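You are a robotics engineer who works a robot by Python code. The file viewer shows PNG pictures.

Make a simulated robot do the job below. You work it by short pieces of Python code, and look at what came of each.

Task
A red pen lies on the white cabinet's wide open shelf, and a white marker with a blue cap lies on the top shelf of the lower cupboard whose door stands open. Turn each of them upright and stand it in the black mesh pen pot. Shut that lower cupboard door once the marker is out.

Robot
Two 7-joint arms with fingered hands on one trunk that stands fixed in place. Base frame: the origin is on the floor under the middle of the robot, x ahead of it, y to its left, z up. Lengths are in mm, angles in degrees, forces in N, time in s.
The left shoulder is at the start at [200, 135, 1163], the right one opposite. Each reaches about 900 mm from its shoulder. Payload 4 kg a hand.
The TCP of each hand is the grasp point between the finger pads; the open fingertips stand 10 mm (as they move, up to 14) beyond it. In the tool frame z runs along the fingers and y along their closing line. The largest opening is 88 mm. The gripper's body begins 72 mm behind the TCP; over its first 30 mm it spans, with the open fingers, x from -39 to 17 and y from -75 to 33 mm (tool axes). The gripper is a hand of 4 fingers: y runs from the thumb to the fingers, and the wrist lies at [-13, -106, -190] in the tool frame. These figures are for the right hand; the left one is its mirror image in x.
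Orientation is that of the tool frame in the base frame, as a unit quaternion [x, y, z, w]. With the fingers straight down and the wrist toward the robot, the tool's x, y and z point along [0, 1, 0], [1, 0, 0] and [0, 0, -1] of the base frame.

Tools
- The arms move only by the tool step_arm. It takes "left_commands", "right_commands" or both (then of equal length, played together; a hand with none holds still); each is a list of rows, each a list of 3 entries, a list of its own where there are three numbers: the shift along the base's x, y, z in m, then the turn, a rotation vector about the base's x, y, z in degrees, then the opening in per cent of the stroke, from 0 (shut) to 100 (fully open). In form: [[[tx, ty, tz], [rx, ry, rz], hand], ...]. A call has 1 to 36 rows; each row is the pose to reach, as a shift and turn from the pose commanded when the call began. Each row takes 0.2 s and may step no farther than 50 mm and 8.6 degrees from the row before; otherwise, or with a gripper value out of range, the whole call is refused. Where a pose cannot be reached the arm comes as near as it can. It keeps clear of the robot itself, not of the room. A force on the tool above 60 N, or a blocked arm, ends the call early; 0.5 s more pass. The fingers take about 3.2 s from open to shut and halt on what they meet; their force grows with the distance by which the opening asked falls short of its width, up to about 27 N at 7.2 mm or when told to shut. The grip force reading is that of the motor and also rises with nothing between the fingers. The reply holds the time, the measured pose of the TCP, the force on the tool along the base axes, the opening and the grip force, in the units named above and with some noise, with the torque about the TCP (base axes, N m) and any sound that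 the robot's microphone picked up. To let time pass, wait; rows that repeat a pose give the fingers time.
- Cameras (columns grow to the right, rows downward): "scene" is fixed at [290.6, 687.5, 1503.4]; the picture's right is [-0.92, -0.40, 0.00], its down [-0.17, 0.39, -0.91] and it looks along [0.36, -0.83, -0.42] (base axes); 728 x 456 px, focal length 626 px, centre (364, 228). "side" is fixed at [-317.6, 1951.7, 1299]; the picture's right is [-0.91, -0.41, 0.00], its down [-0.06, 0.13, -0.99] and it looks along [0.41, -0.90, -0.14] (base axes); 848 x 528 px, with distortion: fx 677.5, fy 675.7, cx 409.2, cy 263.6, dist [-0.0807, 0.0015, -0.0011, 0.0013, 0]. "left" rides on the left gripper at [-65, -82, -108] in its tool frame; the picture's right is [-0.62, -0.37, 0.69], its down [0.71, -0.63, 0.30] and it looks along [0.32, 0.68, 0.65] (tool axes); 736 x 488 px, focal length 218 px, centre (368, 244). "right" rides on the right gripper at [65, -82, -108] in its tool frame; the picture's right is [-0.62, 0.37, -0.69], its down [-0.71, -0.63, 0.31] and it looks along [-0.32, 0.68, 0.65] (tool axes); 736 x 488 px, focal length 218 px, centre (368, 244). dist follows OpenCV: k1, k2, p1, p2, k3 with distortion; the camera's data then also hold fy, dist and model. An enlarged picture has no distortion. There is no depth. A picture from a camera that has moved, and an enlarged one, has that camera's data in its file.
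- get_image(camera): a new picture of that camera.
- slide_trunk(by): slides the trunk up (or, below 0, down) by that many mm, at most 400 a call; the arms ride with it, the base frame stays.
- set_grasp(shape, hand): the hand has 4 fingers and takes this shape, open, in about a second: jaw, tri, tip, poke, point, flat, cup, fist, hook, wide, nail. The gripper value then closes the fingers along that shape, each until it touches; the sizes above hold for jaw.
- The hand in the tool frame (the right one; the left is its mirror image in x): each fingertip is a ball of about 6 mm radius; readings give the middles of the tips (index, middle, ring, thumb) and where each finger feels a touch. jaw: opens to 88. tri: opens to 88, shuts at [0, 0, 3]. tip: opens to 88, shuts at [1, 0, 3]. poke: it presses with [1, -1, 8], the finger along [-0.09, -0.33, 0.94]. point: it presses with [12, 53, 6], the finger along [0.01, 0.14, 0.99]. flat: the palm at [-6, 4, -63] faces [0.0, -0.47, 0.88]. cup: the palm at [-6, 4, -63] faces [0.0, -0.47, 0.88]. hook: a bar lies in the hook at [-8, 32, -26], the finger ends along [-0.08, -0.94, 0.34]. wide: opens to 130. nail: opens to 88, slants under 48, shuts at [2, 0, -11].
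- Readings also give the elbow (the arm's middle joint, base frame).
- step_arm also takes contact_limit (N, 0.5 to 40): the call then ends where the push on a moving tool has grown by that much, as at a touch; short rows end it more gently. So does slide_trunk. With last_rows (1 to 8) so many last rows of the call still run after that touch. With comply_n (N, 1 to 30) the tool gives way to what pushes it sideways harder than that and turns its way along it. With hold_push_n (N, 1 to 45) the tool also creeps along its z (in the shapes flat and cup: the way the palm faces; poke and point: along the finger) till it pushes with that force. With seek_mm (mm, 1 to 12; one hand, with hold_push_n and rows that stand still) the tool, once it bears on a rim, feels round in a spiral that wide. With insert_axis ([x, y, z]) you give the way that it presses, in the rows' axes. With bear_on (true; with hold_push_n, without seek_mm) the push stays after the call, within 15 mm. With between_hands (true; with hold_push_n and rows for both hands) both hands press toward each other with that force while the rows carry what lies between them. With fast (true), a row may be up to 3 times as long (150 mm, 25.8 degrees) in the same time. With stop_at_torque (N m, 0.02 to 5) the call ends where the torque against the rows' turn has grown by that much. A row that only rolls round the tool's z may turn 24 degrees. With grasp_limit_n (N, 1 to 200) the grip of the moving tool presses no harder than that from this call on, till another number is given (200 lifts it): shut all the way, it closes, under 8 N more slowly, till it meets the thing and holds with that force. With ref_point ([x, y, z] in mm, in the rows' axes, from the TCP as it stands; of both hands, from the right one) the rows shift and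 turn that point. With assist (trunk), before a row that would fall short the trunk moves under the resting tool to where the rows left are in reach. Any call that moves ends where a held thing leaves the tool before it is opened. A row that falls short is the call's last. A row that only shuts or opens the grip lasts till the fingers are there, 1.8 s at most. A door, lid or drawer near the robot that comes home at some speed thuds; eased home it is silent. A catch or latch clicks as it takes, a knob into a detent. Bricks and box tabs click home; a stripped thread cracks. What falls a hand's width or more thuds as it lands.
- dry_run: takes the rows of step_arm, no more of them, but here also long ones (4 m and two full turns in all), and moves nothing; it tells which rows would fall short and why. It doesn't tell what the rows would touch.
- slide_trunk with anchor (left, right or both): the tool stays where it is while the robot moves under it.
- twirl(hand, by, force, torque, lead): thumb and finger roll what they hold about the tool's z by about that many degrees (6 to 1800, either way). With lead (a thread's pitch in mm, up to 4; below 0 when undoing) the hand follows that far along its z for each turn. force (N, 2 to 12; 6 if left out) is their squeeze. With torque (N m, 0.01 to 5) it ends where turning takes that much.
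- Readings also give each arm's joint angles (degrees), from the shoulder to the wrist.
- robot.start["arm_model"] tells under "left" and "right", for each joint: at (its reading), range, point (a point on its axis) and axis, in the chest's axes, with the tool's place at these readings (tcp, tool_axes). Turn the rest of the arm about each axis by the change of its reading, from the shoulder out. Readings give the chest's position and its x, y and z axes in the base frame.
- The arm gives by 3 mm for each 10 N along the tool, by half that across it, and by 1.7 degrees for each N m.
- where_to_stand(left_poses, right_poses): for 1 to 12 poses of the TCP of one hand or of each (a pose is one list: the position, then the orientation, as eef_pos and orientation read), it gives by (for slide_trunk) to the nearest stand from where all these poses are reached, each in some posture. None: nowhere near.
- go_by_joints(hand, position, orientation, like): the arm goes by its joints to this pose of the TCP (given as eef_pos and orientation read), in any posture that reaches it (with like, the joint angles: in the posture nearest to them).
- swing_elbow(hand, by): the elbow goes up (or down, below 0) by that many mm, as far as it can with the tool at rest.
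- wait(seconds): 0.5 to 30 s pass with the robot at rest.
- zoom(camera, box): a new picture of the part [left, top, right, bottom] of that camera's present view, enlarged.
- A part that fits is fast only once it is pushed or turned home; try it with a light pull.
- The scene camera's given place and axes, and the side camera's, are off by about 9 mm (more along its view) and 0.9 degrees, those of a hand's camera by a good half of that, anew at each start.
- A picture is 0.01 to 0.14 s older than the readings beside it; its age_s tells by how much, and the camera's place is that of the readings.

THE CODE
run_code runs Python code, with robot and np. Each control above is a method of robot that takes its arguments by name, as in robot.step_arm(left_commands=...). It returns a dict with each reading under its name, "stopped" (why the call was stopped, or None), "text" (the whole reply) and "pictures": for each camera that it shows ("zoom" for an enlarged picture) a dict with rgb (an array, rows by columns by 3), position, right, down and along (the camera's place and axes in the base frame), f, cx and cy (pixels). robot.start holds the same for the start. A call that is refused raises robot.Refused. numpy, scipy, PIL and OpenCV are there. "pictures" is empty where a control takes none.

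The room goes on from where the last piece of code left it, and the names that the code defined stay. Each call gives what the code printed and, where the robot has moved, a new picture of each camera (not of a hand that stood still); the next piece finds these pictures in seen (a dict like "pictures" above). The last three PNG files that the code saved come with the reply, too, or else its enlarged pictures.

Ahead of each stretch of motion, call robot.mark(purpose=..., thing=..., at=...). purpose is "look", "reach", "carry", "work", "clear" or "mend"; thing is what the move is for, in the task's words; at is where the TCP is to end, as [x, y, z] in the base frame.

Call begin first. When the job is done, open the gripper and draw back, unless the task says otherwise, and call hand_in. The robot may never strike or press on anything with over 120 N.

Request:
begin()

```text
The code runs in /workdir/runs/start0.
clock: 0.0
left_eef_pos: [636.1, -91.2, 1283.2]
left_orientation: [0.707, 0.708, -0.001, -0.001]
left_contact_force: [-0.3, 0.4, -0.3]
left_wrist_torque: [0.03, 0.0, 0.02]
left_gripper_width: 87.6
left_grip_force: 0.0
left_shape: jaw
left_fingertips: [[-4.5, 49.0, 1.6], [8.5, 49.6, 2.7], [22.3, 49.8, 0.3], [0.0, -49.5, 0.8]]
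left_joint angles: [-36.6, 5.9, -4.0, 98.6, -26.1, 46.3, 46.0]
left_elbow: [259.2, 93.2, 1517.0]
right_eef_pos: [360.3, -464.0, 1203.8]
right_orientation: [0.707, 0.707, -0.001, 0.0]
right_contact_force: [0.4, -0.4, -0.5]
right_wrist_torque: [0.0, 0.02, 0.01]
right_gripper_width: 87.8
right_grip_force: 0.0
right_shape: jaw
right_fingertips: [[4.4, 49.0, 1.8], [-9.5, 49.6, 2.9], [-23.3, 50.4, -0.1], [0.5, -49.3, 1.0]]
right_joint angles: [64.5, 2.1, -17.1, 118.0, 43.2, 61.8, -103.3]
right_elbow: [211.9, -181.0, 1520.9]
trunk travel left (down, up): [-618.0, 152.0]
chest position: [201.5, -2.1, 1160.8]
chest axes: [[1.0, -0.0002, -0.0011], [0.0002, 1.0, 0.0004], [0.0011, -0.0004, 1.0]]
at 0 s; pictures: scene, right, left, side
```

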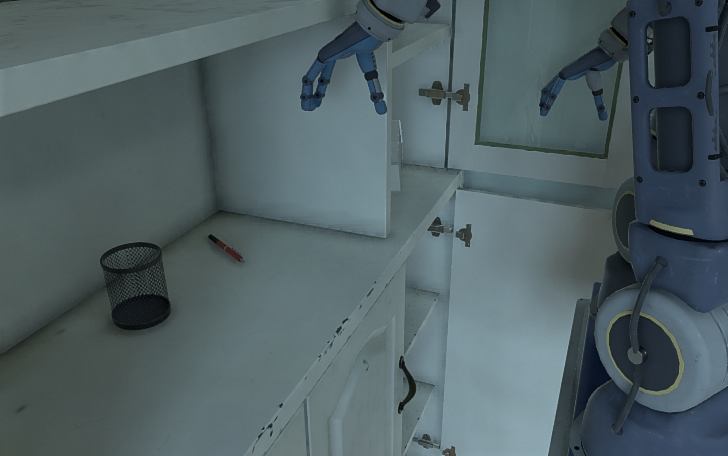

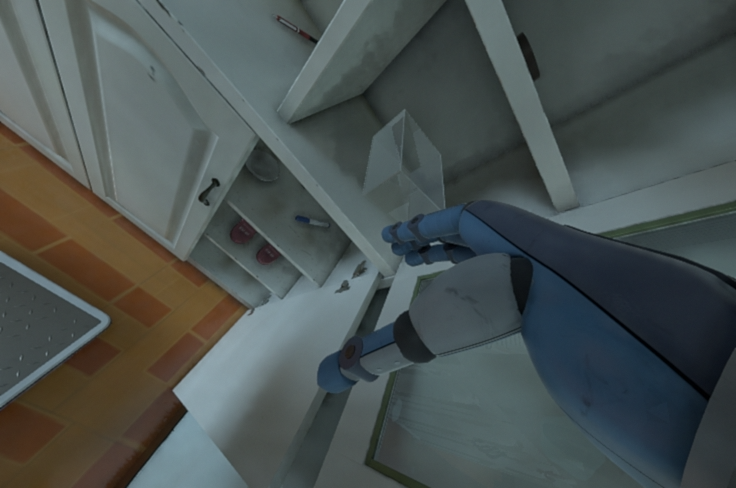

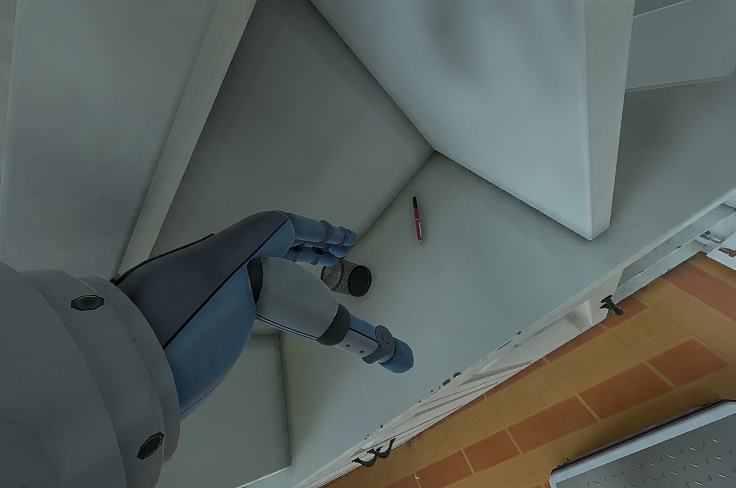

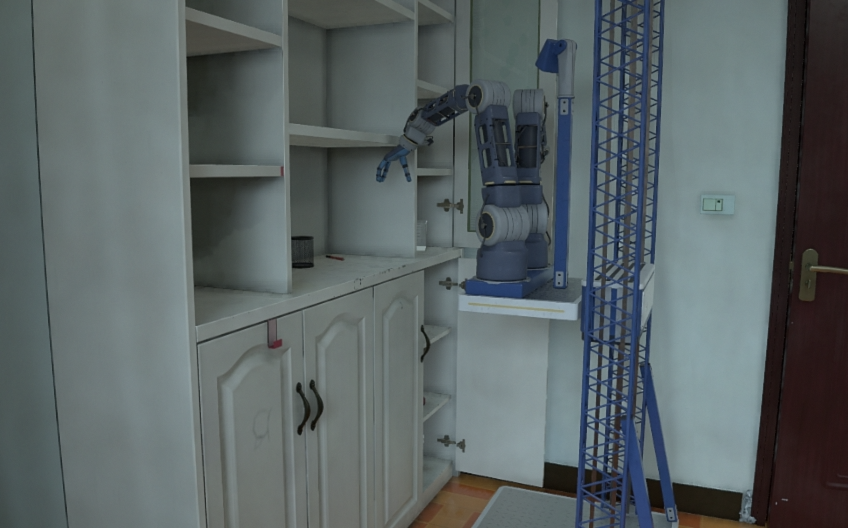

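```python
import numpy as np, cv2, json
from PIL import Image
s=robot.start
print(s.keys())
print(json.dumps(s['arm_model'],default=lambda o:o.tolist() if hasattr(o,'tolist') else str(o)))
for k,p in s['pictures'].items():
    print(k,{a:(b if a!='rgb' else b.shape) for a,b in p.items()})
    Image.fromarray(p['rgb']).save(f'start_{k}.png')
print([m for m in dir(robot) if not m.startswith('_')])
```

```text
dict_keys(['stopped', 'text', 'clock', 'left_eef_pos', 'left_orientation', 'left_contact_force', 'left_wrist_torque', 'left_gripper_width', 'left_grip_force', 'left_shape', 'left_fingertips', 'left_joint angles', 'left_elbow', 'right_eef_pos', 'right_orientation', 'right_contact_force', 'right_wrist_torque', 'right_gripper_width', 'right_grip_force', 'right_shape', 'right_fingertips', 'right_joint angles', 'right_elbow', 'trunk travel left (down, up)', 'chest position', 'chest axes', 'pictures', 'arm_model'])
{"left": {"at": [-36.58, 5.85, -3.98, 98.58, -26.13, 46.33, 46.0], "range": [[-124.0, 124.0], [-84.0, 118.0], [-147.0, 147.0], [2.0, 147.0], [-164.0, 164.0], [-115.0, 115.0], [-172.0, 172.0]], "point": [[-1.1, 135.4, -149.6], [-1.2, 135.4, 0.4], [7.5, 128.9, 108.0], [58.9, 93.8, 355.3], [150.1, 35.4, 365.8], [327.6, -77.8, 311.9], [369.8, -77.8, 256.0]], "axis": [[-0.0011, 0.0004, 1.0], [0.596, 0.803, 0.0004], [-0.0808, 0.0604, -0.9949], [0.539, 0.8423, 0.0074], [-0.8169, 0.5207, 0.248], [0.5743, 0.6946, 0.4332], [-0.6026, 0.0005, 0.798]], "slides": [false, false, false, false, false, false, false], "tcp": [433.7, -90.5, 122.2], "tool_axes": [[0.0003, 1.0, -0.0004], [1.0, -0.0003, 0.001], [0.001, -0.0004, -1.0]]}, "right": {"at": [64.54, 2.05, -17.08, 118.02, 43.2, 61.83, -103.34], "range": [[-124.0, 124.0], [-84.0, 118.0], [-147.0, 147.0], [2.0, 147.0], [-164.0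, 164.0], [-115.0, 115.0], [-172.0, 172.0]], "point": [[-1.1, -134.6, -149.5], [-1.2, -134.6, 0.5], [0.3, -138.0, 108.6], [9.3, -182.7, 359.5], [24.7, -288.7, 340.5], [51.2, -475.1, 232.0], [93.4, -475.1, 176.1]], "axis": [[0.0011, -0.0004, -1.0], [0.9029, 0.4299, 0.0008], [0.0143, -0.032, 0.9994], [0.9893, 0.1459, -0.0095], [0.1217, -0.8579, -0.4993], [0.7765, -0.231, 0.5862], [0.6024, -0.0004, -0.7982]], "slides": [false, false, false, false, false, false, false], "tcp": [157.3, -462.6, 42.3], "tool_axes": [[0.0004, 1.0, -0.0001], [1.0, -0.0004, 0.0008], [0.0008, -0.0001, -1.0]]}}
scene {'position': array([ 290.6,  687.5, 1503.4]), 'right': array([-0.9178, -0.397 ,  0.    ]), 'down': array([-0.1682,  0.3888, -0.9058]), 'along': array([ 0.3596, -0.8314, -0.4236]), 'f': 626.4, 'cx': 364.0, 'cy': 228.0, 'age_s': 0.028, 'rgb': (456, 728, 3)}
right {'position': array([ 278.3, -397.9, 1311.5]), 'right': array([ 0.3683, -0.6206,  0.6922]), 'down': array([-0.6311, -0.7137, -0.304 ]), 'along': array([ 0.6826, -0.3248, -0.6545]), 'f': 217.8, 'cx': 368.0, 'cy': 244.0, 'age_s': 0.045, 'rgb': (488, 736, 3)}
left {'position': array([ 554.9, -157.2, 1390.2]), 'right': array([-0.3691, -0.6197, -0.6927]), 'down': array([-0.6302,  0.7146, -0.3035]), 'along': array([ 0.6831,  0.3245, -0.6543]), 'f': 217.8, 'cx': 368.0, 'cy': 244.0, 'age_s': 0.029, 'rgb': (488, 736, 3)}
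side {'position': array([-317.6, 1951.7, 1299. ]), 'right': array([-0.911 , -0.4125,  0.    ]), 'down': array([-0.0567,  0.1252, -0.9905]), 'along': array([ 0.4086, -0.9023, -0.1375]), 'f': 677.5, 'cx': 409.2, 'cy': 263.6, 'fy': 675.7, 'dist': array([-0.0807,  0.0015, -0.0011,  0.0013,  0.    ]), 'model': 'radial', 'age_s': 0.032, 'rgb': (528, 848, 3)}
['Refused', 'start']
at 0 s; pictures: start_right.png, start_left.png, start_side.png
```

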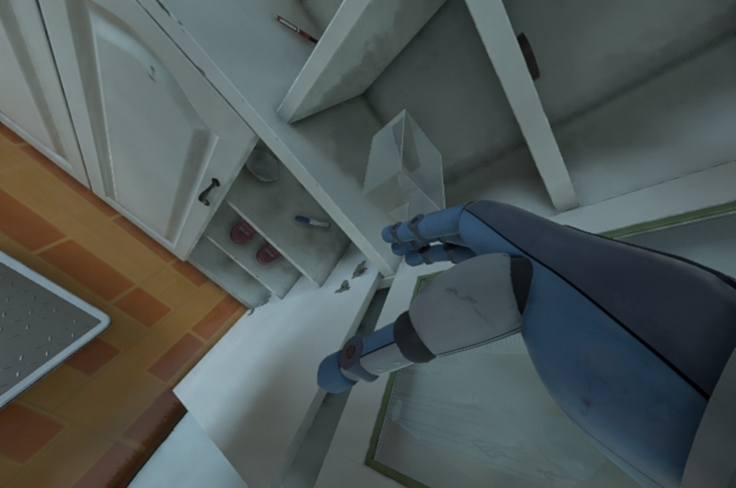

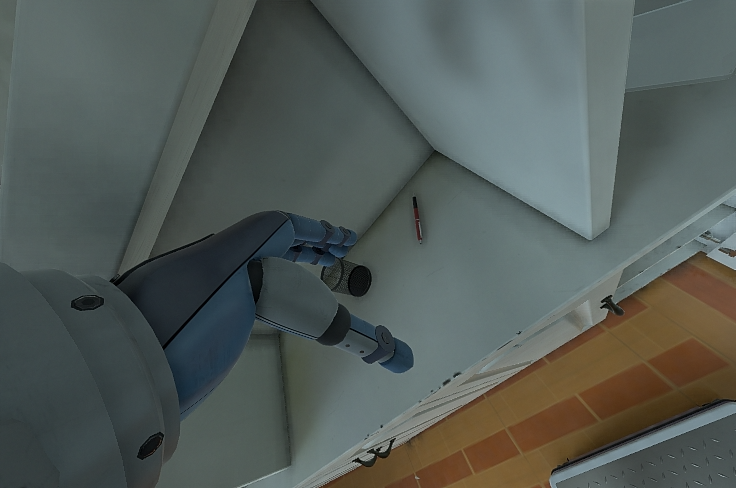

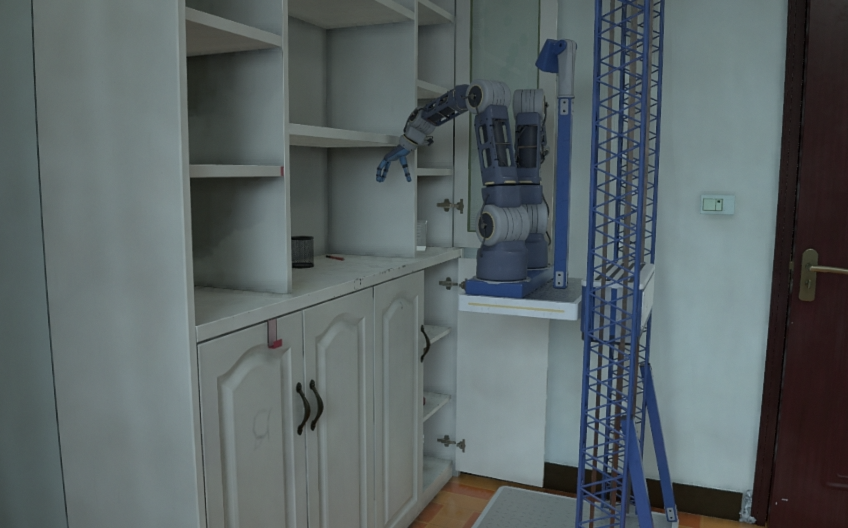

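```python
Z={}
def zoom(cam,box,name,gain=1.5):
    r=robot.zoom(camera=cam,box=box)
    p=r['pictures']['zoom']; Z[name]=p
    im=np.clip(p['rgb'].astype(float)*gain,0,255).astype(np.uint8)
    Image.fromarray(im).save(name+'.png')
    print(name,{a:(b if a!='rgb' else b.shape) for a,b in p.items()})
    return p
zoom('scene',[80,200,290,340],'sc_pot')
zoom('left',[310,170,490,310],'l_pen')
zoom('right',[200,120,420,300],'r_mark')
```

```text
sc_pot {'position': array([ 290.6,  687.5, 1503.4]), 'right': array([-0.9178, -0.397 ,  0.    ]), 'down': array([-0.1682,  0.3888, -0.9058]), 'along': array([ 0.3596, -0.8314, -0.4236]), 'f': 2040.4, 'cx': 947.0, 'cy': 91.2, 'age_s': 0.028, 'rgb': (456, 728, 3)}
l_pen {'position': array([ 554.9, -157.2, 1390.2]), 'right': array([-0.3691, -0.6197, -0.6927]), 'down': array([-0.6302,  0.7146, -0.3035]), 'along': array([ 0.6831,  0.3245, -0.6543]), 'f': 759.0, 'cx': 256.5, 'cy': 257.9, 'age_s': 0.029, 'rgb': (488, 736, 3)}
r_mark {'position': array([ 278.3, -397.9, 1311.5]), 'right': array([ 0.3683, -0.6206,  0.6922]), 'down': array([-0.6311, -0.7137, -0.304 ]), 'along': array([ 0.6826, -0.3248, -0.6545]), 'f': 590.3, 'cx': 525.2, 'cy': 336.2, 'age_s': 0.045, 'rgb': (488, 736, 3)}
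at 0 s; pictures: sc_pot.png, l_pen.png, r_mark.png
```

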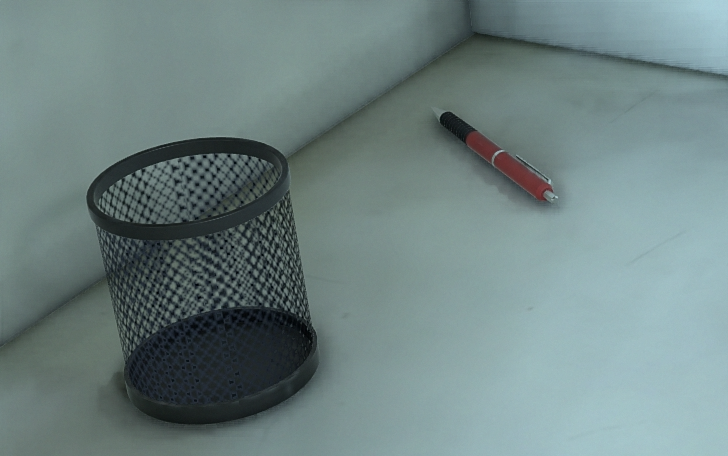

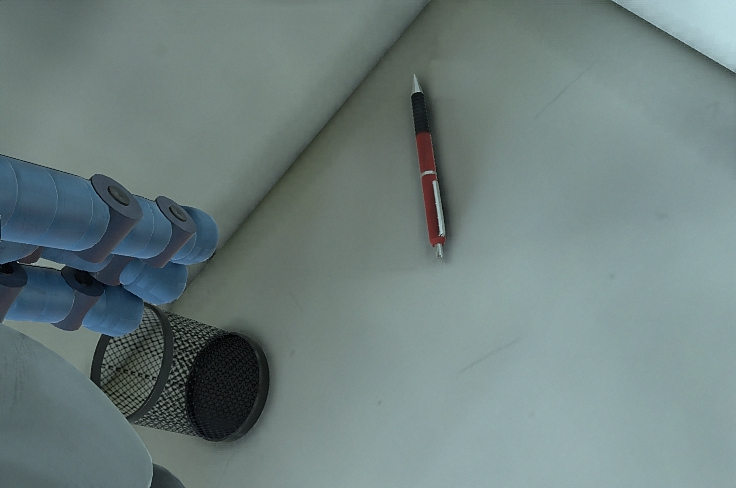

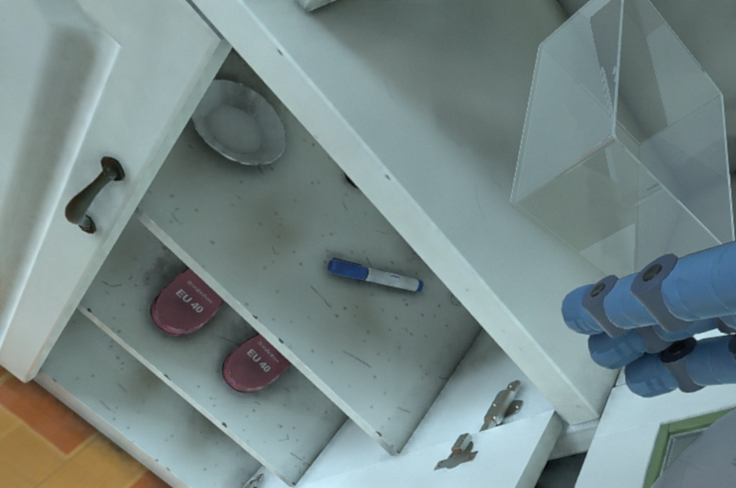

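```python
zoom('scene',[340,130,620,456],'sc_door',1.6)
zoom('side',[380,220,620,500],'sd_door',1.6)
zoom('side',[260,60,500,320],'sd_shelf',1.6)
```

```text
sc_door {'position': array([ 290.6,  687.5, 1503.4]), 'right': array([-0.9178, -0.397 ,  0.    ]), 'down': array([-0.1682,  0.3888, -0.9058]), 'along': array([ 0.3596, -0.8314, -0.4236]), 'f': 876.2, 'cx': 218.8, 'cy': 137.1, 'age_s': 0.028, 'rgb': (456, 728, 3)}
sd_door {'position': array([-317.6, 1951.7, 1299. ]), 'right': array([-0.911 , -0.4125,  0.    ]), 'down': array([-0.0567,  0.1252, -0.9905]), 'along': array([ 0.4086, -0.9023, -0.1375]), 'f': 1249.6, 'cx': 253.4, 'cy': 81.0, 'age_s': 0.032, 'rgb': (527, 848, 3)}
sd_shelf {'position': array([-317.6, 1951.7, 1299. ]), 'right': array([-0.911 , -0.4125,  0.    ]), 'down': array([-0.0567,  0.1252, -0.9905]), 'along': array([ 0.4086, -0.9023, -0.1375]), 'f': 1355.7, 'cx': 483.6, 'cy': 412.8, 'age_s': 0.032, 'rgb': (527, 848, 3)}
at 0 s; pictures: sc_door.png, sd_door.png, sd_shelf.png
```

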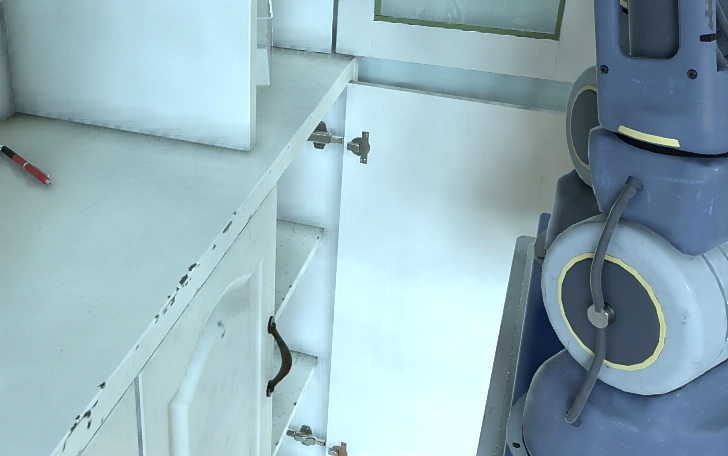

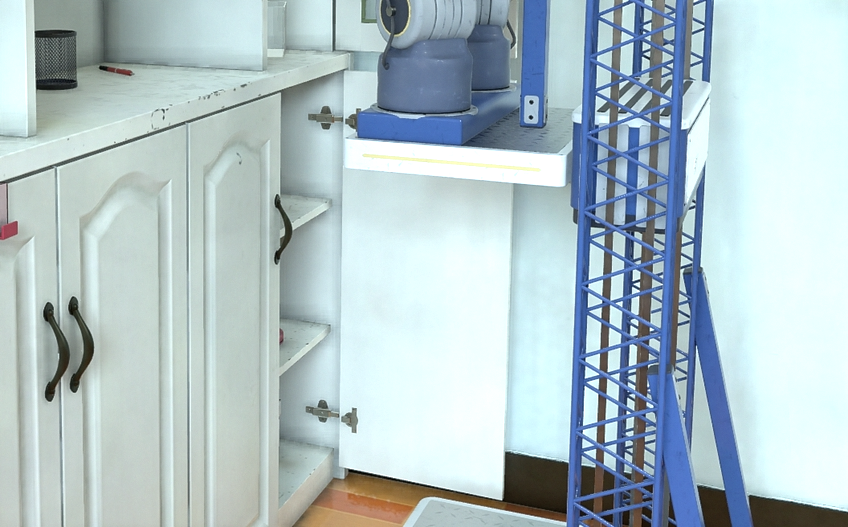

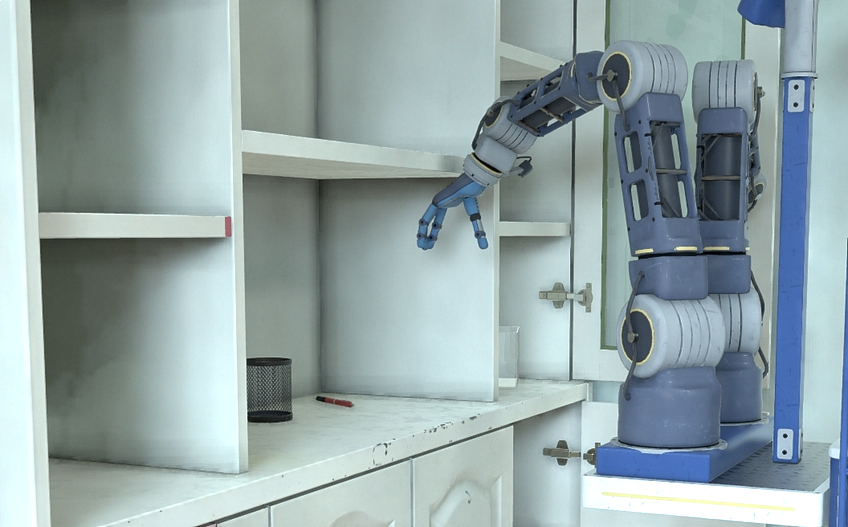

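```python
for k,p in s['pictures'].items(): Z['s_'+k]=p
def ray(p,uv):
    if isinstance(p,str): p=Z[p]
    u,v=uv
    if 'dist' in p and p['dist'] is not None:
        K=np.array([[p['f'],0,p['cx']],[0,p['fy'],p['cy']],[0,0,1]])
        x,y=cv2.undistortPoints(np.array([[[u,v]]],float),K,np.array(p['dist']))[0,0]
    else:
        x=(u-p['cx'])/p['f']; y=(v-p['cy'])/p.get('fy',p['f'])
    d=np.array(p['along'])+x*np.array(p['right'])+y*np.array(p['down'])
    return np.array(p['position'],float),d/np.linalg.norm(d)
def proj(p,X):
    if isinstance(p,str): p=Z[p]
    d=np.array(X,float)-p['position']
    z=d@p['along']; x=d@p['right']/z; y=d@p['down']/z
    return np.stack([p['cx']+p['f']*x,p['cy']+p.get('fy',p['f'])*y],-1)
def tri(obs):
    A=np.zeros((3,3));b=np.zeros(3);R=[]
    for p,uv in obs:
        o,d=ray(p,uv);M=np.eye(3)-np.outer(d,d);A+=M;b+=M@o;R.append((o,M))
    X=np.linalg.solve(A,b)
    return X.round(1),[round(float(np.linalg.norm(M@(X-o))),1) for o,M in R]
def onplane(p,uv,val,ax=2):
    o,d=ray(p,uv);return (o+d*(val-o[ax])/d[ax]).round(1)
pts={
'pen tip':[('sc_pot',(432,106)),('l_pen',(414,73))],
'pen btn':[('sc_pot',(556,199)),('l_pen',(441,257)),('s_right',(277,17))],
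'divider':[('sc_door',(250,151)),('s_left',(592,240)),('s_right',(277,111)),('sd_shelf',(494,402))],
'backcorner':[('sc_pot',(472,35)),('s_left',(435,150)),('sd_shelf',(322,392))],
'counter corner':[('sc_door',(356,57)),('sd_door',(349,53)),('r_mark',(598,415))],
'door top hinge':[('sc_door',(348,84)),('sd_door',(344,71)),('r_mark',(555,412))],
'topshelf corner':[('sc_door',(324,229)),('sd_door',(330,200)),('r_mark',(397,453))],
'shelf2 corner':[('sc_door',(318,357)),('sd_door',(330,325)),('r_mark',(295,486))],
'door bottom free':[('sd_door',(503,500)),('s_right',(173,389))],
'handle top':[('sc_door',(272,324)),('sd_door',(277,201)),('r_mark',(112,168))],
'handle bot':[('sc_door',(271,389)),('sd_door',(277,258)),('r_mark',(86,224))],
'closed door top corner':[('sc_door',(277,185)),('sd_door',(281,93)),('r_mark',(222,42))],
'pot bottom':[('sc_pot',(221,362)),('l_pen',(228,387))],
}
for k,o in pts.items(): print(k,*tri(o))
```

```text
pen tip [ 961.5 -145.  1008.9] [4.4, 4.4]
pen btn [ 834.8  -77.  1013.2] [3.0, 6.1, 4.0]
divider [ 652.7 -249.6  998.6] [14.2, 7.2, 4.2, 15.0]
backcorner [1018.4 -255.4  990.1] [10.8, 4.9, 6.7]
counter corner [ 630.6 -671.   986.6] [17.3, 11.0, 7.6]
door top hinge [ 635.4 -654.9  944.9] [15.5, 8.9, 9.3]
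topshelf corner [ 661.9 -659.2  647.8] [19.5, 13.4, 15.5]
shelf2 corner [ 657.2 -656.6  354.6] [20.1, 14.6, 16.7]
door bottom free [ 232.5 -606.8   27.2] [13.2, 13.2]
handle top [ 612.8 -233.8  745.4] [17.6, 14.0, 9.6]
handle bot [ 612.  -235.4  630.4] [17.5, 14.1, 10.4]
closed door top corner [ 619.1 -255.6  953.9] [14.0, 11.7, 5.1]
pot bottom [ 890.2  108.3 1008.3] [3.1, 3.1]
at 0 s; pictures: none, as the robot has not moved
```

```python
from PIL import ImageDraw
def base_px(cam,X,P=None):
    p=(P or s['pictures'])[cam]
    d=np.array(X,float)-p['position']; z=d@p['along']; x=d@p['right']/z; y=d@p['down']/z
    if 'dist' in p:
        K=np.array([[p['f'],0,p['cx']],[0,p['fy'],p['cy']],[0,0,1]])
        return cv2.projectPoints(np.array([[x,y,1.]]),np.zeros(3),np.zeros(3),K,np.array(p['dist']))[0][0,0]
    return np.array([p['cx']+p['f']*x,p['cy']+p['f']*y])
camof={'sc':'scene','sd':'side','l_':'left','r_':'right'}
def cname(n): return n[2:] if n.startswith('s_') else camof[n[:2]]
PATCH={}
def patch(cam,uv,key,mag=6,S=240,P=None):
    P=P or s['pictures']
    H,W=P[cam]['rgb'].shape[:2]
    w,h=W/mag/2,H/mag/2
    u=min(max(uv[0],w),W-w); v=min(max(uv[1],h),H-h)
    p=robot.zoom(camera=cam,box=[int(round(u-w)),int(round(v-h)),int(round(u+w)),int(round(v+h))])['pictures']['zoom']
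    o,d=ray(P[cam],uv); c=proj(p,o+d*1000)
    x0=int(round(c[0]))-S//2;y0=int(round(c[1]))-S//2
    im=Image.fromarray(p['rgb']).crop((x0,y0,x0+S,y0+S))
    a=np.array(im).astype(float); m=a[a.sum(2)>0]
    lo,hi=np.percentile(m,0.5),np.percentile(m,99.8)
    a=np.clip((a-lo)/(hi-lo+1e-6)*235+10,0,255).astype(np.uint8)
    q=dict(p);q['cx']=p['cx']-x0;q['cy']=p['cy']-y0;q['rgb']=a;q['cam']=cam
    PATCH[key]=q
    return q
def montage(keys,fn,cols=4,S=240):
    rows=(len(keys)+cols-1)//cols
    M=Image.new('RGB',(cols*250,rows*250),(255,255,255))
    for i,k in enumerate(keys):
        im=Image.fromarray(PATCH[k]['rgb']);d=ImageDraw.Draw(im)
        for t in range(0,S,20):
            for t2 in range(0,S,20): d.point((t,t2),fill=(255,0,0))
        c=S//2
        for a,b in [((c-14,c),(c-7,c)),((c+7,c),(c+14,c)),((c,c-14),(c,c-7)),((c,c+7),(c,c+14))]: d.line([a,b],fill=(255,0,0))
        d.text((2,2),str(k),fill=(255,255,0))
        M.paste(im,((i%cols)*250,(i//cols)*250))
    M.save(fn)
keys=[]
for k,o in pts.items():
    if k=='pot bottom':continue
    for n,uv in o:
        cam=cname(n); oo,d=ray(n,uv); 
        patch(cam,base_px(cam,oo+d*1000),(k,cam)); keys.append((k,cam))
print(len(keys))
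montage(keys[:12],'m1.png');montage(keys[12:24],'m2.png');montage(keys[24:],'m3.png')
```

```text
35
at 0 s; pictures: m1.png, m2.png, m3.png
```

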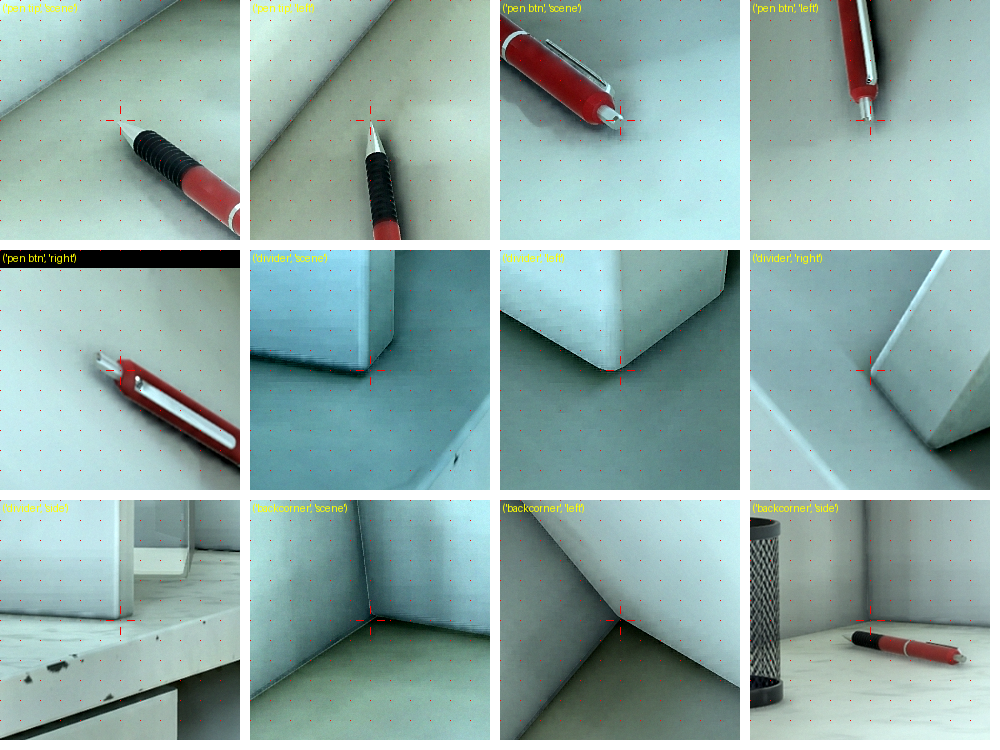

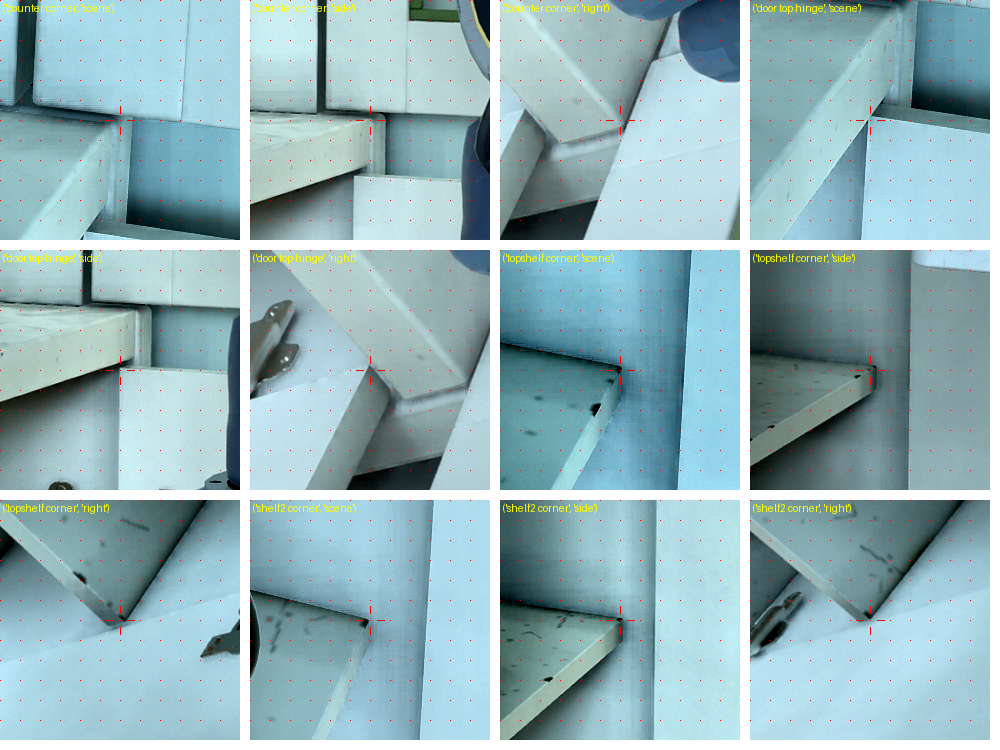

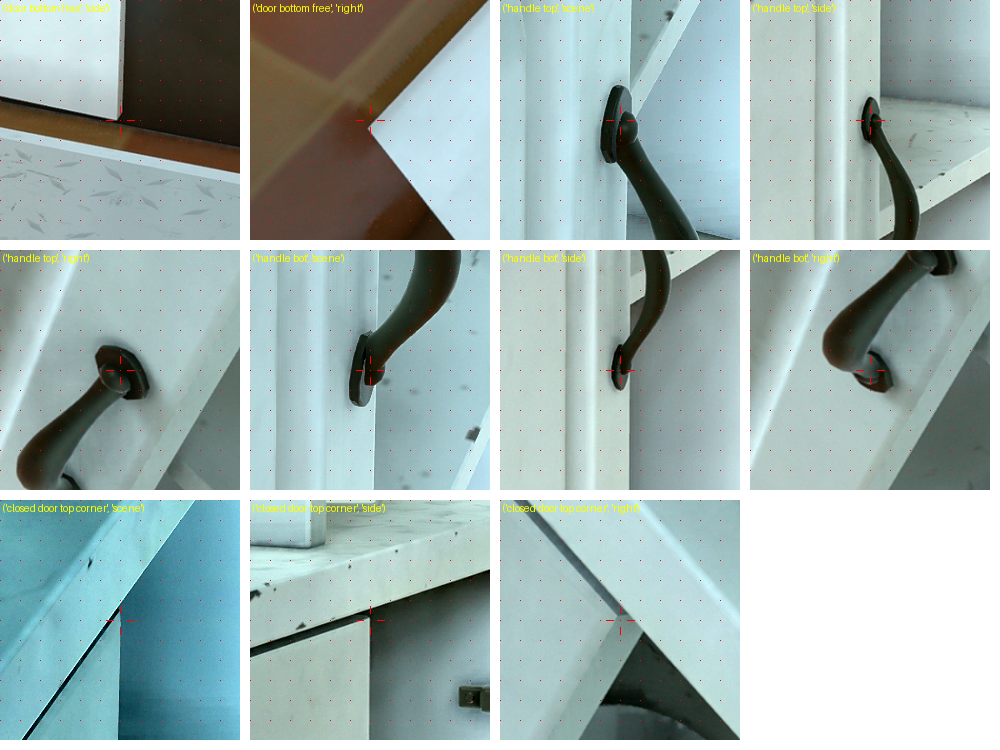

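```python
from scipy.spatial.transform import Rotation as Rot
def tips(r,h):
    R=Rot.from_quat(r[h+'_orientation']).as_matrix()
    return np.array(r[h+'_eef_pos'])+np.array(r[h+'_fingertips'])@R.T
keys=[];KN={}
for h in ['left','right']:
    T=tips(s,h)
    for i,nm in [(0,'idx'),(2,'ring'),(3,'thumb')]:
        for cam in (['scene','side','left'] if h=='left' else ['scene','right']):
            k=(h[0]+nm,cam);KN[k[0]]=T[i]
            patch(cam,base_px(cam,T[i]),k,mag=6 if cam in('scene','side') else 3);keys.append(k)
montage(keys[:9],'m1.png',3);montage(keys[9:],'m2.png',2)
```

```text
at 0 s; pictures: m1.png, m2.png
```

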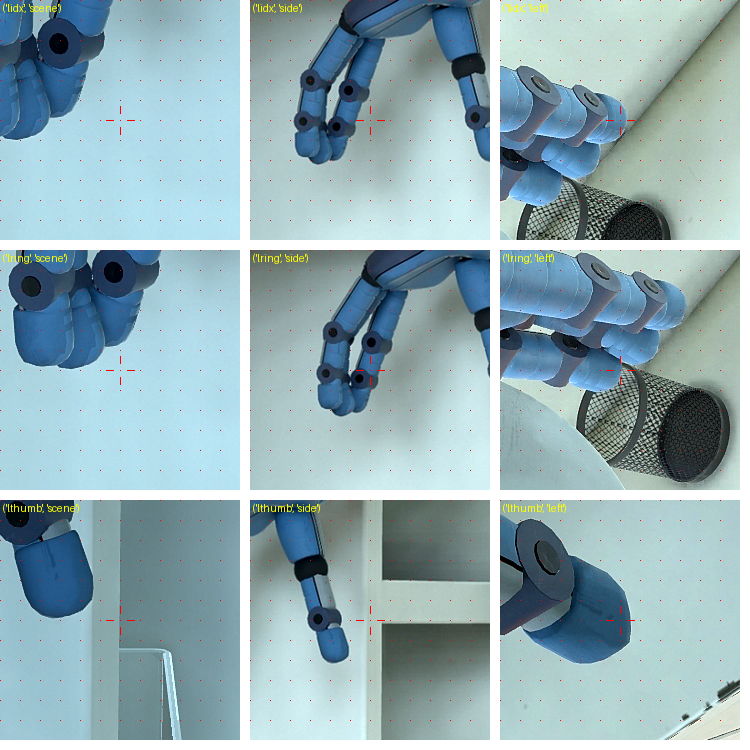

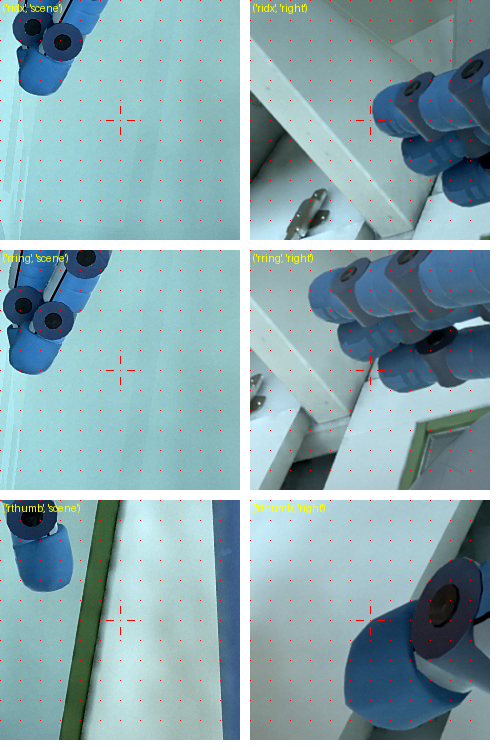

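```python
from scipy.optimize import least_squares
OBS=[('pen tip','scene',(121,122)),('pen tip','left',(120,121)),('pen btn','scene',(120,121)),('pen btn','left',(117,120)),('pen btn','right',(99,106)),
('divider','scene',(115,123)),('divider','left',(113,122)),('divider','right',(120,124)),('divider','side',(120,119)),
('backcorner','scene',(122,116)),('backcorner','left',(120,120)),('backcorner','side',(119,121)),
('door top hinge','scene',(121,117)),('door top hinge','side',(120,119)),('door top hinge','right',(120,116)),
('topshelf corner','scene',(122,118)),('topshelf corner','side',(125,117)),('topshelf corner','right',(126,119)),
('shelf2 corner','scene',(119,120)),('shelf2 corner','side',(122,120)),('shelf2 corner','right',(120,119)),
('door bottom free','side',(118,121)),('door bottom free','right',(119,128)),
('handle top','scene',(127,126)),('handle top','side',(125,122)),('handle top','right',(111,124)),
('closed door top corner','scene',(120,113)),('closed door top corner','side',(119,117)),('closed door top corner','right',(118,114))]
OB=[(k,c,ray(PATCH[(k,c)],uv)[1],0.0006 if c in('scene','side') else 0.0015) for k,c,uv in OBS]
OB+= [('pen tip','side',ray(PATCH[('backcorner','side')],(92,137))[1],0.0006),('pen btn','side',ray(PATCH[('backcorner','side')],(216,158))[1],0.0006)]
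FO=[('lthumb','scene',(58,90)),('lidx','scene',(63,92)),('lring','scene',(45,88)),('lthumb','side',(85,151)),('lidx','side',(85,151)),('lring','side',(81,148)),('rthumb','scene',(45,71)),('ridx','scene',(44,76)),
('lthumb','left',(90,112)),('lidx','left',(103,117)),('lring','left',(98,115)),('rthumb','right',(140,170)),('ridx','right',(147,112)),('rring','right',(152,118))]
FB=[(k,c,ray(PATCH[(k,c)],uv)[1]) for k,c,uv in FO]
cams=['scene','side','left','right'];names=sorted({o[0] for o in OB})
X0=np.array([tri(pts[n])[0] for n in names])
def unpack(x):
    C={c:(x[6*i:6*i+3],Rot.from_rotvec(np.radians(x[6*i+3:6*i+6])).as_matrix()) for i,c in enumerate(cams)}
    return C,dict(zip(names,x[24:].reshape(-1,3)))
def res(x):
    C,X=unpack(x);r=[]
    for k,c,d,sg in OB:
        v=X[k]-s['pictures'][c]['position']-C[c][0];v/=np.linalg.norm(v);r+=list((v-C[c][1]@d)/sg)
    for k,c,d in FB:
        v=KN[k]-s['pictures'][c]['position']-C[c][0];n=np.linalg.norm(v);r+=list((v-n*C[c][1]@d)/2.5)
    for i,c in enumerate(cams):
        f=1 if i<2 else .55
        r+=list(x[6*i:6*i+3]/(8*f))+list(x[6*i+3:6*i+6]/(.7*f))
    r+=[(X['divider'][2]-X['backcorner'][2])/1.5,(X['pen tip'][2]-X['divider'][2]-5.5)/1.5,(X['pen btn'][2]-X['divider'][2]-5.5)/1.5]
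    r+=list((X['topshelf corner']-X['shelf2 corner'])[:2]/1.5)
    r+=[(X['door top hinge'][2]-X['closed door top corner'][2])/2]
    return np.array(r)
sol=least_squares(res,np.r_[np.zeros(24),X0.ravel()])
C,XP=unpack(sol.x);print(sol.cost*2,len(sol.fun))
for i,c in enumerate(cams):print(c,sol.x[6*i:6*i+6].round(2))
cov=np.linalg.inv(sol.jac.T@sol.jac);sd=np.sqrt(np.diag(cov))[24:].reshape(-1,3)
for n,e in zip(names,sd):print(n,XP[n].round(1),e.round(1))
print([(OB[i][:2],np.linalg.norm(sol.fun[3*i:3*i+3]).round(1)) for i in range(len(OB)) if np.linalg.norm(sol.fun[3*i:3*i+3])>1.5])
```

```text
31.87639060662654 165
scene [-1.24  2.53 -0.02  0.56 -0.29 -1.14]
side [-0.4   0.85  3.39 -0.36 -0.04 -0.51]
left [-5.15 -4.35  0.38 -0.32  0.17  0.2 ]
right [ 5.460e+00 -1.000e-02 -1.267e+01 -2.600e-01 -2.000e-02  3.000e-02]
backcorner [ 992.3 -253.9 1002.4] [2.6 2.7 1.7]
closed door top corner [ 601.7 -260.2  961.8] [1.4 1.7 1.4]
divider [ 639.1 -255.6 1002.5] [1.3 1.7 1.4]
door bottom free [ 223.7 -614.2   45.2] [3.7 5.2 5.5]
door top hinge [ 603.7 -628.4  962. ] [2.1 2.8 1.8]
handle top [ 594.4 -237.6  752.5] [1.8 2.1 2. ]
pen btn [ 825.1  -81.6 1007.6] [1.7 1.9 1.5]
pen tip [ 948.9 -150.3 1007. ] [2.3 2.3 1.6]
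shelf2 corner [ 635.9 -645.9  372.3] [3.1 4.1 4.1]
topshelf corner [ 636.1 -645.8  666.7] [2.8 3.8 3. ]
[]
at 0 s; pictures: none, as the robot has not moved
```

```python
CAL={}
for c in cams:
    p=s['pictures'][c];Rc=np.stack([p['right'],p['down'],p['along']],1)
    CAL[c]=(Rc.T@C[c][0],Rc.T@C[c][1]@Rc)
def fix(p,cam=None):
    if isinstance(p,str): cam=cam or cname(p);p=Z[p]
    cam=cam or p['cam']
    q=dict(p);Rc=np.stack([p['right'],p['down'],p['along']],1)
    q['position']=p['position']+Rc@CAL[cam][0];R=Rc@CAL[cam][1]
    q['right'],q['down'],q['along']=R.T
    return q
F=fix
ZC=1002.4;ZS=666.7
print('pot',[onplane(F('sc_pot'),uv,ZC) for uv in [(126,392),(200,423),(319,362),(270,409)]])
print('pot l',[onplane(F('l_pen'),uv,ZC) for uv in [(270,380),(228,442),(245,333)]])
print('pot rim c',tri([(F('sc_pot'),(188,181)),(F('sd_shelf'),(267,360))]))
print('marker',[onplane(F('r_mark'),uv,ZS+9) for uv in [(329,265),(368,274),(422,286)]])
print('plate',[onplane(F('r_mark'),uv,ZS+15) for uv in [(195,115),(225,80),(285,135),(255,165)]])
print('black thing',onplane(F('r_mark'),(350,181),ZS+5))
print('shelf front',[onplane(F('r_mark'),uv,ZS) for uv in [(139,209),(397,453),(481,329)]])
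print('counter front top',[onplane(F('sc_door'),uv,ZC) for uv in [(356,57),(52,456)]],[onplane(F('r_mark'),uv,ZC) for uv in [(598,415),(240,0)]])
print('counter front bottom',[onplane(F('r_mark'),uv,601,0) for uv in [(570,423),(232,45)]])
print('upper shelf',tri([(F('s_scene'),(200,58)),(F('sd_shelf'),(319,179))]))
print('upper shelf front',[onplane(F('sd_shelf'),uv,-255,1) for uv in [(462,155),(462,177)]])
print('door top',[onplane(F('sc_door'),uv,962) for uv in [(348,84),(565,115),(565,110)]],[onplane(F('s_right'),uv,962) for uv in [(250,487),(282,487)]])
print('upper door',tri([(F('s_scene'),(474,145)),(F('s_right'),(417,276))]),tri([(F('s_scene'),(608,159)),(F('s_right'),(364,463))]))
zoom('right',[260,180,380,260],'r_mk2',1.8)
zoom('right',[100,280,420,488],'r_door',1.6)
zoom('scene',[0,0,420,260],'sc_up',1.6)
```

```text
pot [array([ 911.2,  132.4, 1002.4]), array([ 864.6,  139.4, 1002.4]), array([ 847.3,   81.5, 1002.4]), array([ 843.6,  119.8, 1002.4])]
pot l [array([ 858. ,   68.5, 1002.4]), array([ 846.6,  123.7, 1002.4]), array([ 906.4,   69.2, 1002.4])]
pot rim c (array([ 880.6,  104.1, 1098.9]), [0.5, 0.5])
marker [array([ 751.8, -424.3,  675.7]), array([ 787.2, -465.6,  675.7]), array([ 843.2, -530. ,  675.7])]
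plate [array([ 757.7, -207.9,  681.7]), array([ 826. , -188.6,  681.7]), array([ 838. , -273.7,  681.7]), array([ 770.8, -284.3,  681.7])]
black thing [ 878.4 -362.6  671.7]
shelf front [array([ 634.1, -258.1,  666.7]), array([ 633.9, -643.2,  666.7]), array([ 881.6, -643.6,  666.7])]
counter front top [array([ 597.6, -646.5, 1002.4]), array([ 596.9,  282.1, 1002.4])] [array([ 598.3, -641.6, 1002.4]), array([ 597.3, -260.7, 1002.4])]
counter front bottom [array([ 601. , -644. ,  968.2]), array([ 601. , -268. ,  966.6])]
upper shelf (array([ 777.7,   67.9, 1376.2]), [21.7, 21.7])
upper shelf front [array([ 699.9, -255. , 1438.3]), array([ 700. , -255. , 1400.1])]
door top [array([ 603.1, -625.1,  962. ]), array([ 267.5, -621.1,  962. ]), array([ 268.5, -640.8,  962. ])] [array([ 229.4, -593.1,  962. ]), array([ 239.4, -633.1,  962. ])]
upper door (array([ 573.3, -643.6, 1067. ]), [0.6, 0.6]) (array([ 292.7, -642.7, 1069.9]), [0.9, 0.9])
r_mk2 {'position': array([ 278.3, -397.9, 1311.5]), 'right': array([ 0.3683, -0.6206,  0.6922]), 'down': array([-0.6311, -0.7137, -0.304 ]), 'along': array([ 0.6826, -0.3248, -0.6545]), 'f': 1328.3, 'cx': 660.8, 'cy': 390.4, 'age_s': 0.045, 'rgb': (488, 736, 3)}
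r_door {'position': array([ 278.3, -397.9, 1311.5]), 'right': array([ 0.3683, -0.6206,  0.6922]), 'down': array([-0.6311, -0.7137, -0.304 ]), 'along': array([ 0.6826, -0.3248, -0.6545]), 'f': 500.8, 'cx': 616.4, 'cy': -73.2, 'age_s': 0.045, 'rgb': (488, 736, 3)}
sc_up {'position': array([ 290.6,  687.5, 1503.4]), 'right': array([-0.9178, -0.397 ,  0.    ]), 'down': array([-0.1682,  0.3888, -0.9058]), 'along': array([ 0.3596, -0.8314, -0.4236]), 'f': 1085.8, 'cx': 630.9, 'cy': 395.2, 'age_s': 0.028, 'rgb': (456, 728, 3)}
at 0 s; pictures: r_mk2.png, r_door.png, sc_up.png
```

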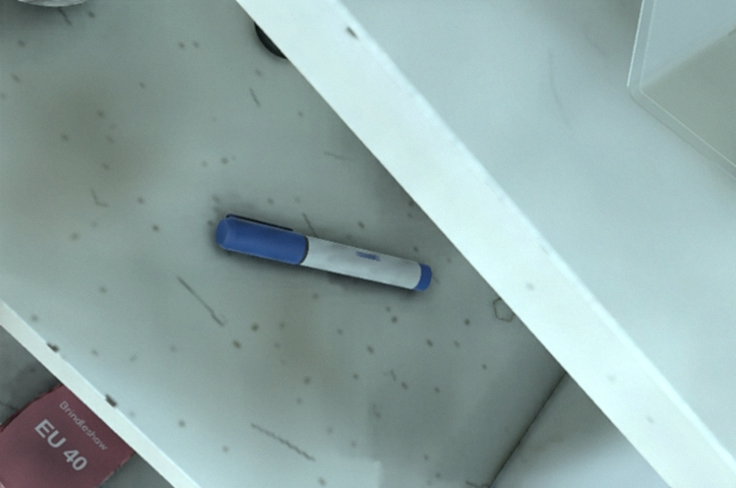

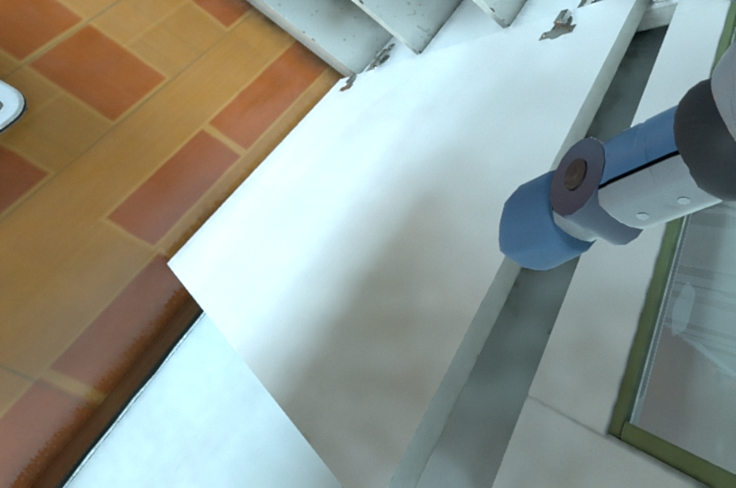

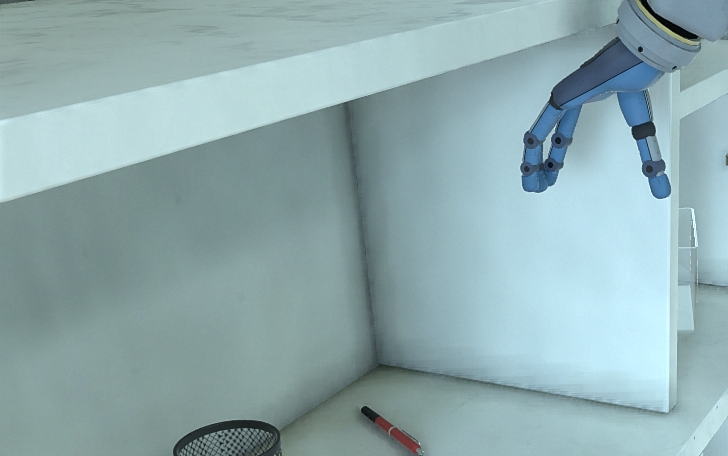

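```python
print('wall base',[onplane(F(PATCH[('door bottom free','side')]),uv,0) for uv in [(130,124),(239,147)]],[onplane(F('r_door'),uv,0) for uv in [(185,292),(10,480)]])
print('upper shelf low edge @z1400',[onplane(F('sc_up'),uv,1400) for uv in [(0,203),(610,25)]],[onplane(F('s_left'),uv,1400) for uv in [(255,0),(150,255)]],[onplane(F('s_left'),uv,700,0) for uv in [(255,0),(150,255),(217,0),(120,268)]])
print('left divider',onplane(F('sd_shelf'),(247,472),ZC))
print('divider right',onplane(F(PATCH[('divider','right')]),(182,199),ZC))
print('door top',[onplane(F('r_door'),uv,962) for uv in [(635,0),(388,487),(650,5),(414,487)]])
print('door free edge',[onplane(F('r_door'),uv,-618,1) for uv in [(167,264),(343,487)]],[onplane(F('sd_door'),uv,-618,1) for uv in [(503,500),(512,185)]])
print('upper door bottom',[onplane(F('sc_door'),uv,-640,1) for uv in [(337,53),(570,82)]],[onplane(F('sd_shelf'),uv,-640,1) for uv in [(778,50)]])
m=[onplane(F('r_mk2'),uv,ZS+9) for uv in [(217,232),(306,251),(431,278),(262,226),(256,256),(365,250),(360,278)]];print('marker',m)
ax=(m[2]-m[0]);L=np.linalg.norm(ax);ax/=L;print(L,ax)
def width(p,a,b,X,ax):
    o,d1=ray(p,a);_,d2=ray(p,b);v=X-o;n=np.cross(v,ax);n/=np.linalg.norm(n);return abs((d1-d2)@n)*np.linalg.norm(v)
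print('dia',width(F('r_mk2'),(262,225),(256,256),m[3],ax),width(F('r_mk2'),(365,250),(360,279),m[5],ax))
pa=XP['pen tip']-XP['pen btn'];pa/=np.linalg.norm(pa)
print('pen dia',width(F('l_pen'),(418,150),(434,149),(XP['pen tip']+XP['pen btn'])/2,pa))
AM=s['arm_model']
def fk(h,q,chest):
    m=AM[h];R=np.eye(3);t=np.zeros(3);P=[];A=[]
    for i in range(7):
        p=np.array(m['point'][i]);a=np.array(m['axis'][i]);a=a/np.linalg.norm(a)
        P.append(R@p+t+chest);A.append(R@a)
        Ri=Rot.from_rotvec(a*np.radians(q[i]-m['at'][i])).as_matrix()
        t=t+R@(p-Ri@p);R=R@Ri
    return R@np.array(m['tcp'])+t+chest,R@np.array(m['tool_axes']).T,np.array(P),np.array(A)
ch=np.array(s['chest position'])
for h in ['left','right']:
    p,R,P,A=fk(h,np.zeros(7),ch);print(h,p.round(),P.round(),A.round(2))
r=robot.dry_run(left_commands=[[[0.1,0,-0.1],[0,0,-30],50]]);print(r)
```

```text
wall base [array([ 234.2, -705.1,    0. ]), array([ 154.8, -701.6,    0. ])] [array([ 200.6, -678.2,    0. ]), array([ -43. , -661.2,    0. ])]
upper shelf low edge @z1400 [array([ 644.3,  422.9, 1400. ]), array([ 642.2, -126.9, 1400. ])] [array([ 912.1, -195.6, 1400. ]), array([1178.3,  446.8, 1400. ])] [array([ 700. , -175.7, 1394.5]), array([ 700. ,  -16.1, 1392.8]), array([ 700. , -165.2, 1405.3]), array([7.000e+02, 8.000e-01, 1.404e+03])]
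left divider [ 636.9  530.1 1002.4]
divider right [ 639.5 -280.7 1002.4]
door top [array([ 587.2, -626.3,  962. ]), array([ 234.6, -616.1,  962. ]), array([ 597.9, -645.8,  962. ]), array([ 238.3, -630.8,  962. ])]
door free edge [array([ 221.5, -618. ,   23.4]), array([ 221.5, -618. ,  917.9])] [array([ 223.2, -618. ,   44.5]), array([ 224. , -618. ,  742.1])]
upper door bottom [array([ 628.1, -640. , 1007.6]), array([ 268.4, -640. , 1008.2])] [array([ 229.2, -640. , 1641. ])]
marker [array([ 749.9, -424.2,  675.7]), array([ 786.4, -465.4,  675.7]), array([ 844.4, -531.3,  675.7]), array([ 775.5, -438.4,  675.7]), array([ 757.8, -447.9,  675.7]), array([ 820. , -489.7,  675.7]), array([ 802.3, -498.8,  675.7])]
142.83087901430835 [ 0.66162164 -0.74983786  0.        ]
dia 17.95825428108489 17.771315025156323
pen dia 10.148362625239983
left [ 229.  121. 2057.] [[ 200.  133. 1011.]
 [ 200.  133. 1161.]
 [ 200.  133. 1269.]
 [ 237.  133. 1522.]
 [ 200.  134. 1624.]
 [ 200.  134. 1841.]
 [ 200.  134. 1911.]] [[-0.  0.  1.]
 [ 0.  1. -0.]
 [ 0. -0. -1.]
 [-0.  1. -0.]
 [ 0. -0. -1.]
 [-0.  1. -0.]
 [ 0. -0. -1.]]
right [ 229. -124. 2057.] [[ 200. -137. 1011.]
 [ 200. -137. 1161.]
 [ 200. -137. 1269.]
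 [ 237. -136. 1522.]
 [ 200. -136. 1624.]
 [ 200. -136. 1841.]
 [ 200. -136. 1911.]] [[ 0. -0. -1.]
 [-0.  1. -0.]
 [-0.  0.  1.]
 [ 0.  1. -0.]
 [-0.  0.  1.]
 [-0.  1. -0.]
 [-0.  0.  1.]]
{'stopped': None, 'text': 'every row is in reach\nleft fingertips at the last pose, as now bent (base frame): [[775.0, -120.0, 1182.0], [783.0, -108.0, 1181.0], [790.0, -96.0, 1184.0], [692.0, -66.0, 1183.0]]', 'every row is in reach': '', 'left fingertips at the last pose, as now bent (base frame)': [[775.0, -120.0, 1182.0], [783.0, -108.0, 1181.0], [790.0, -96.0, 1184.0], [692.0, -66.0, 1183.0]], 'pictures': {}}
at 0 s; pictures: scene, side
```

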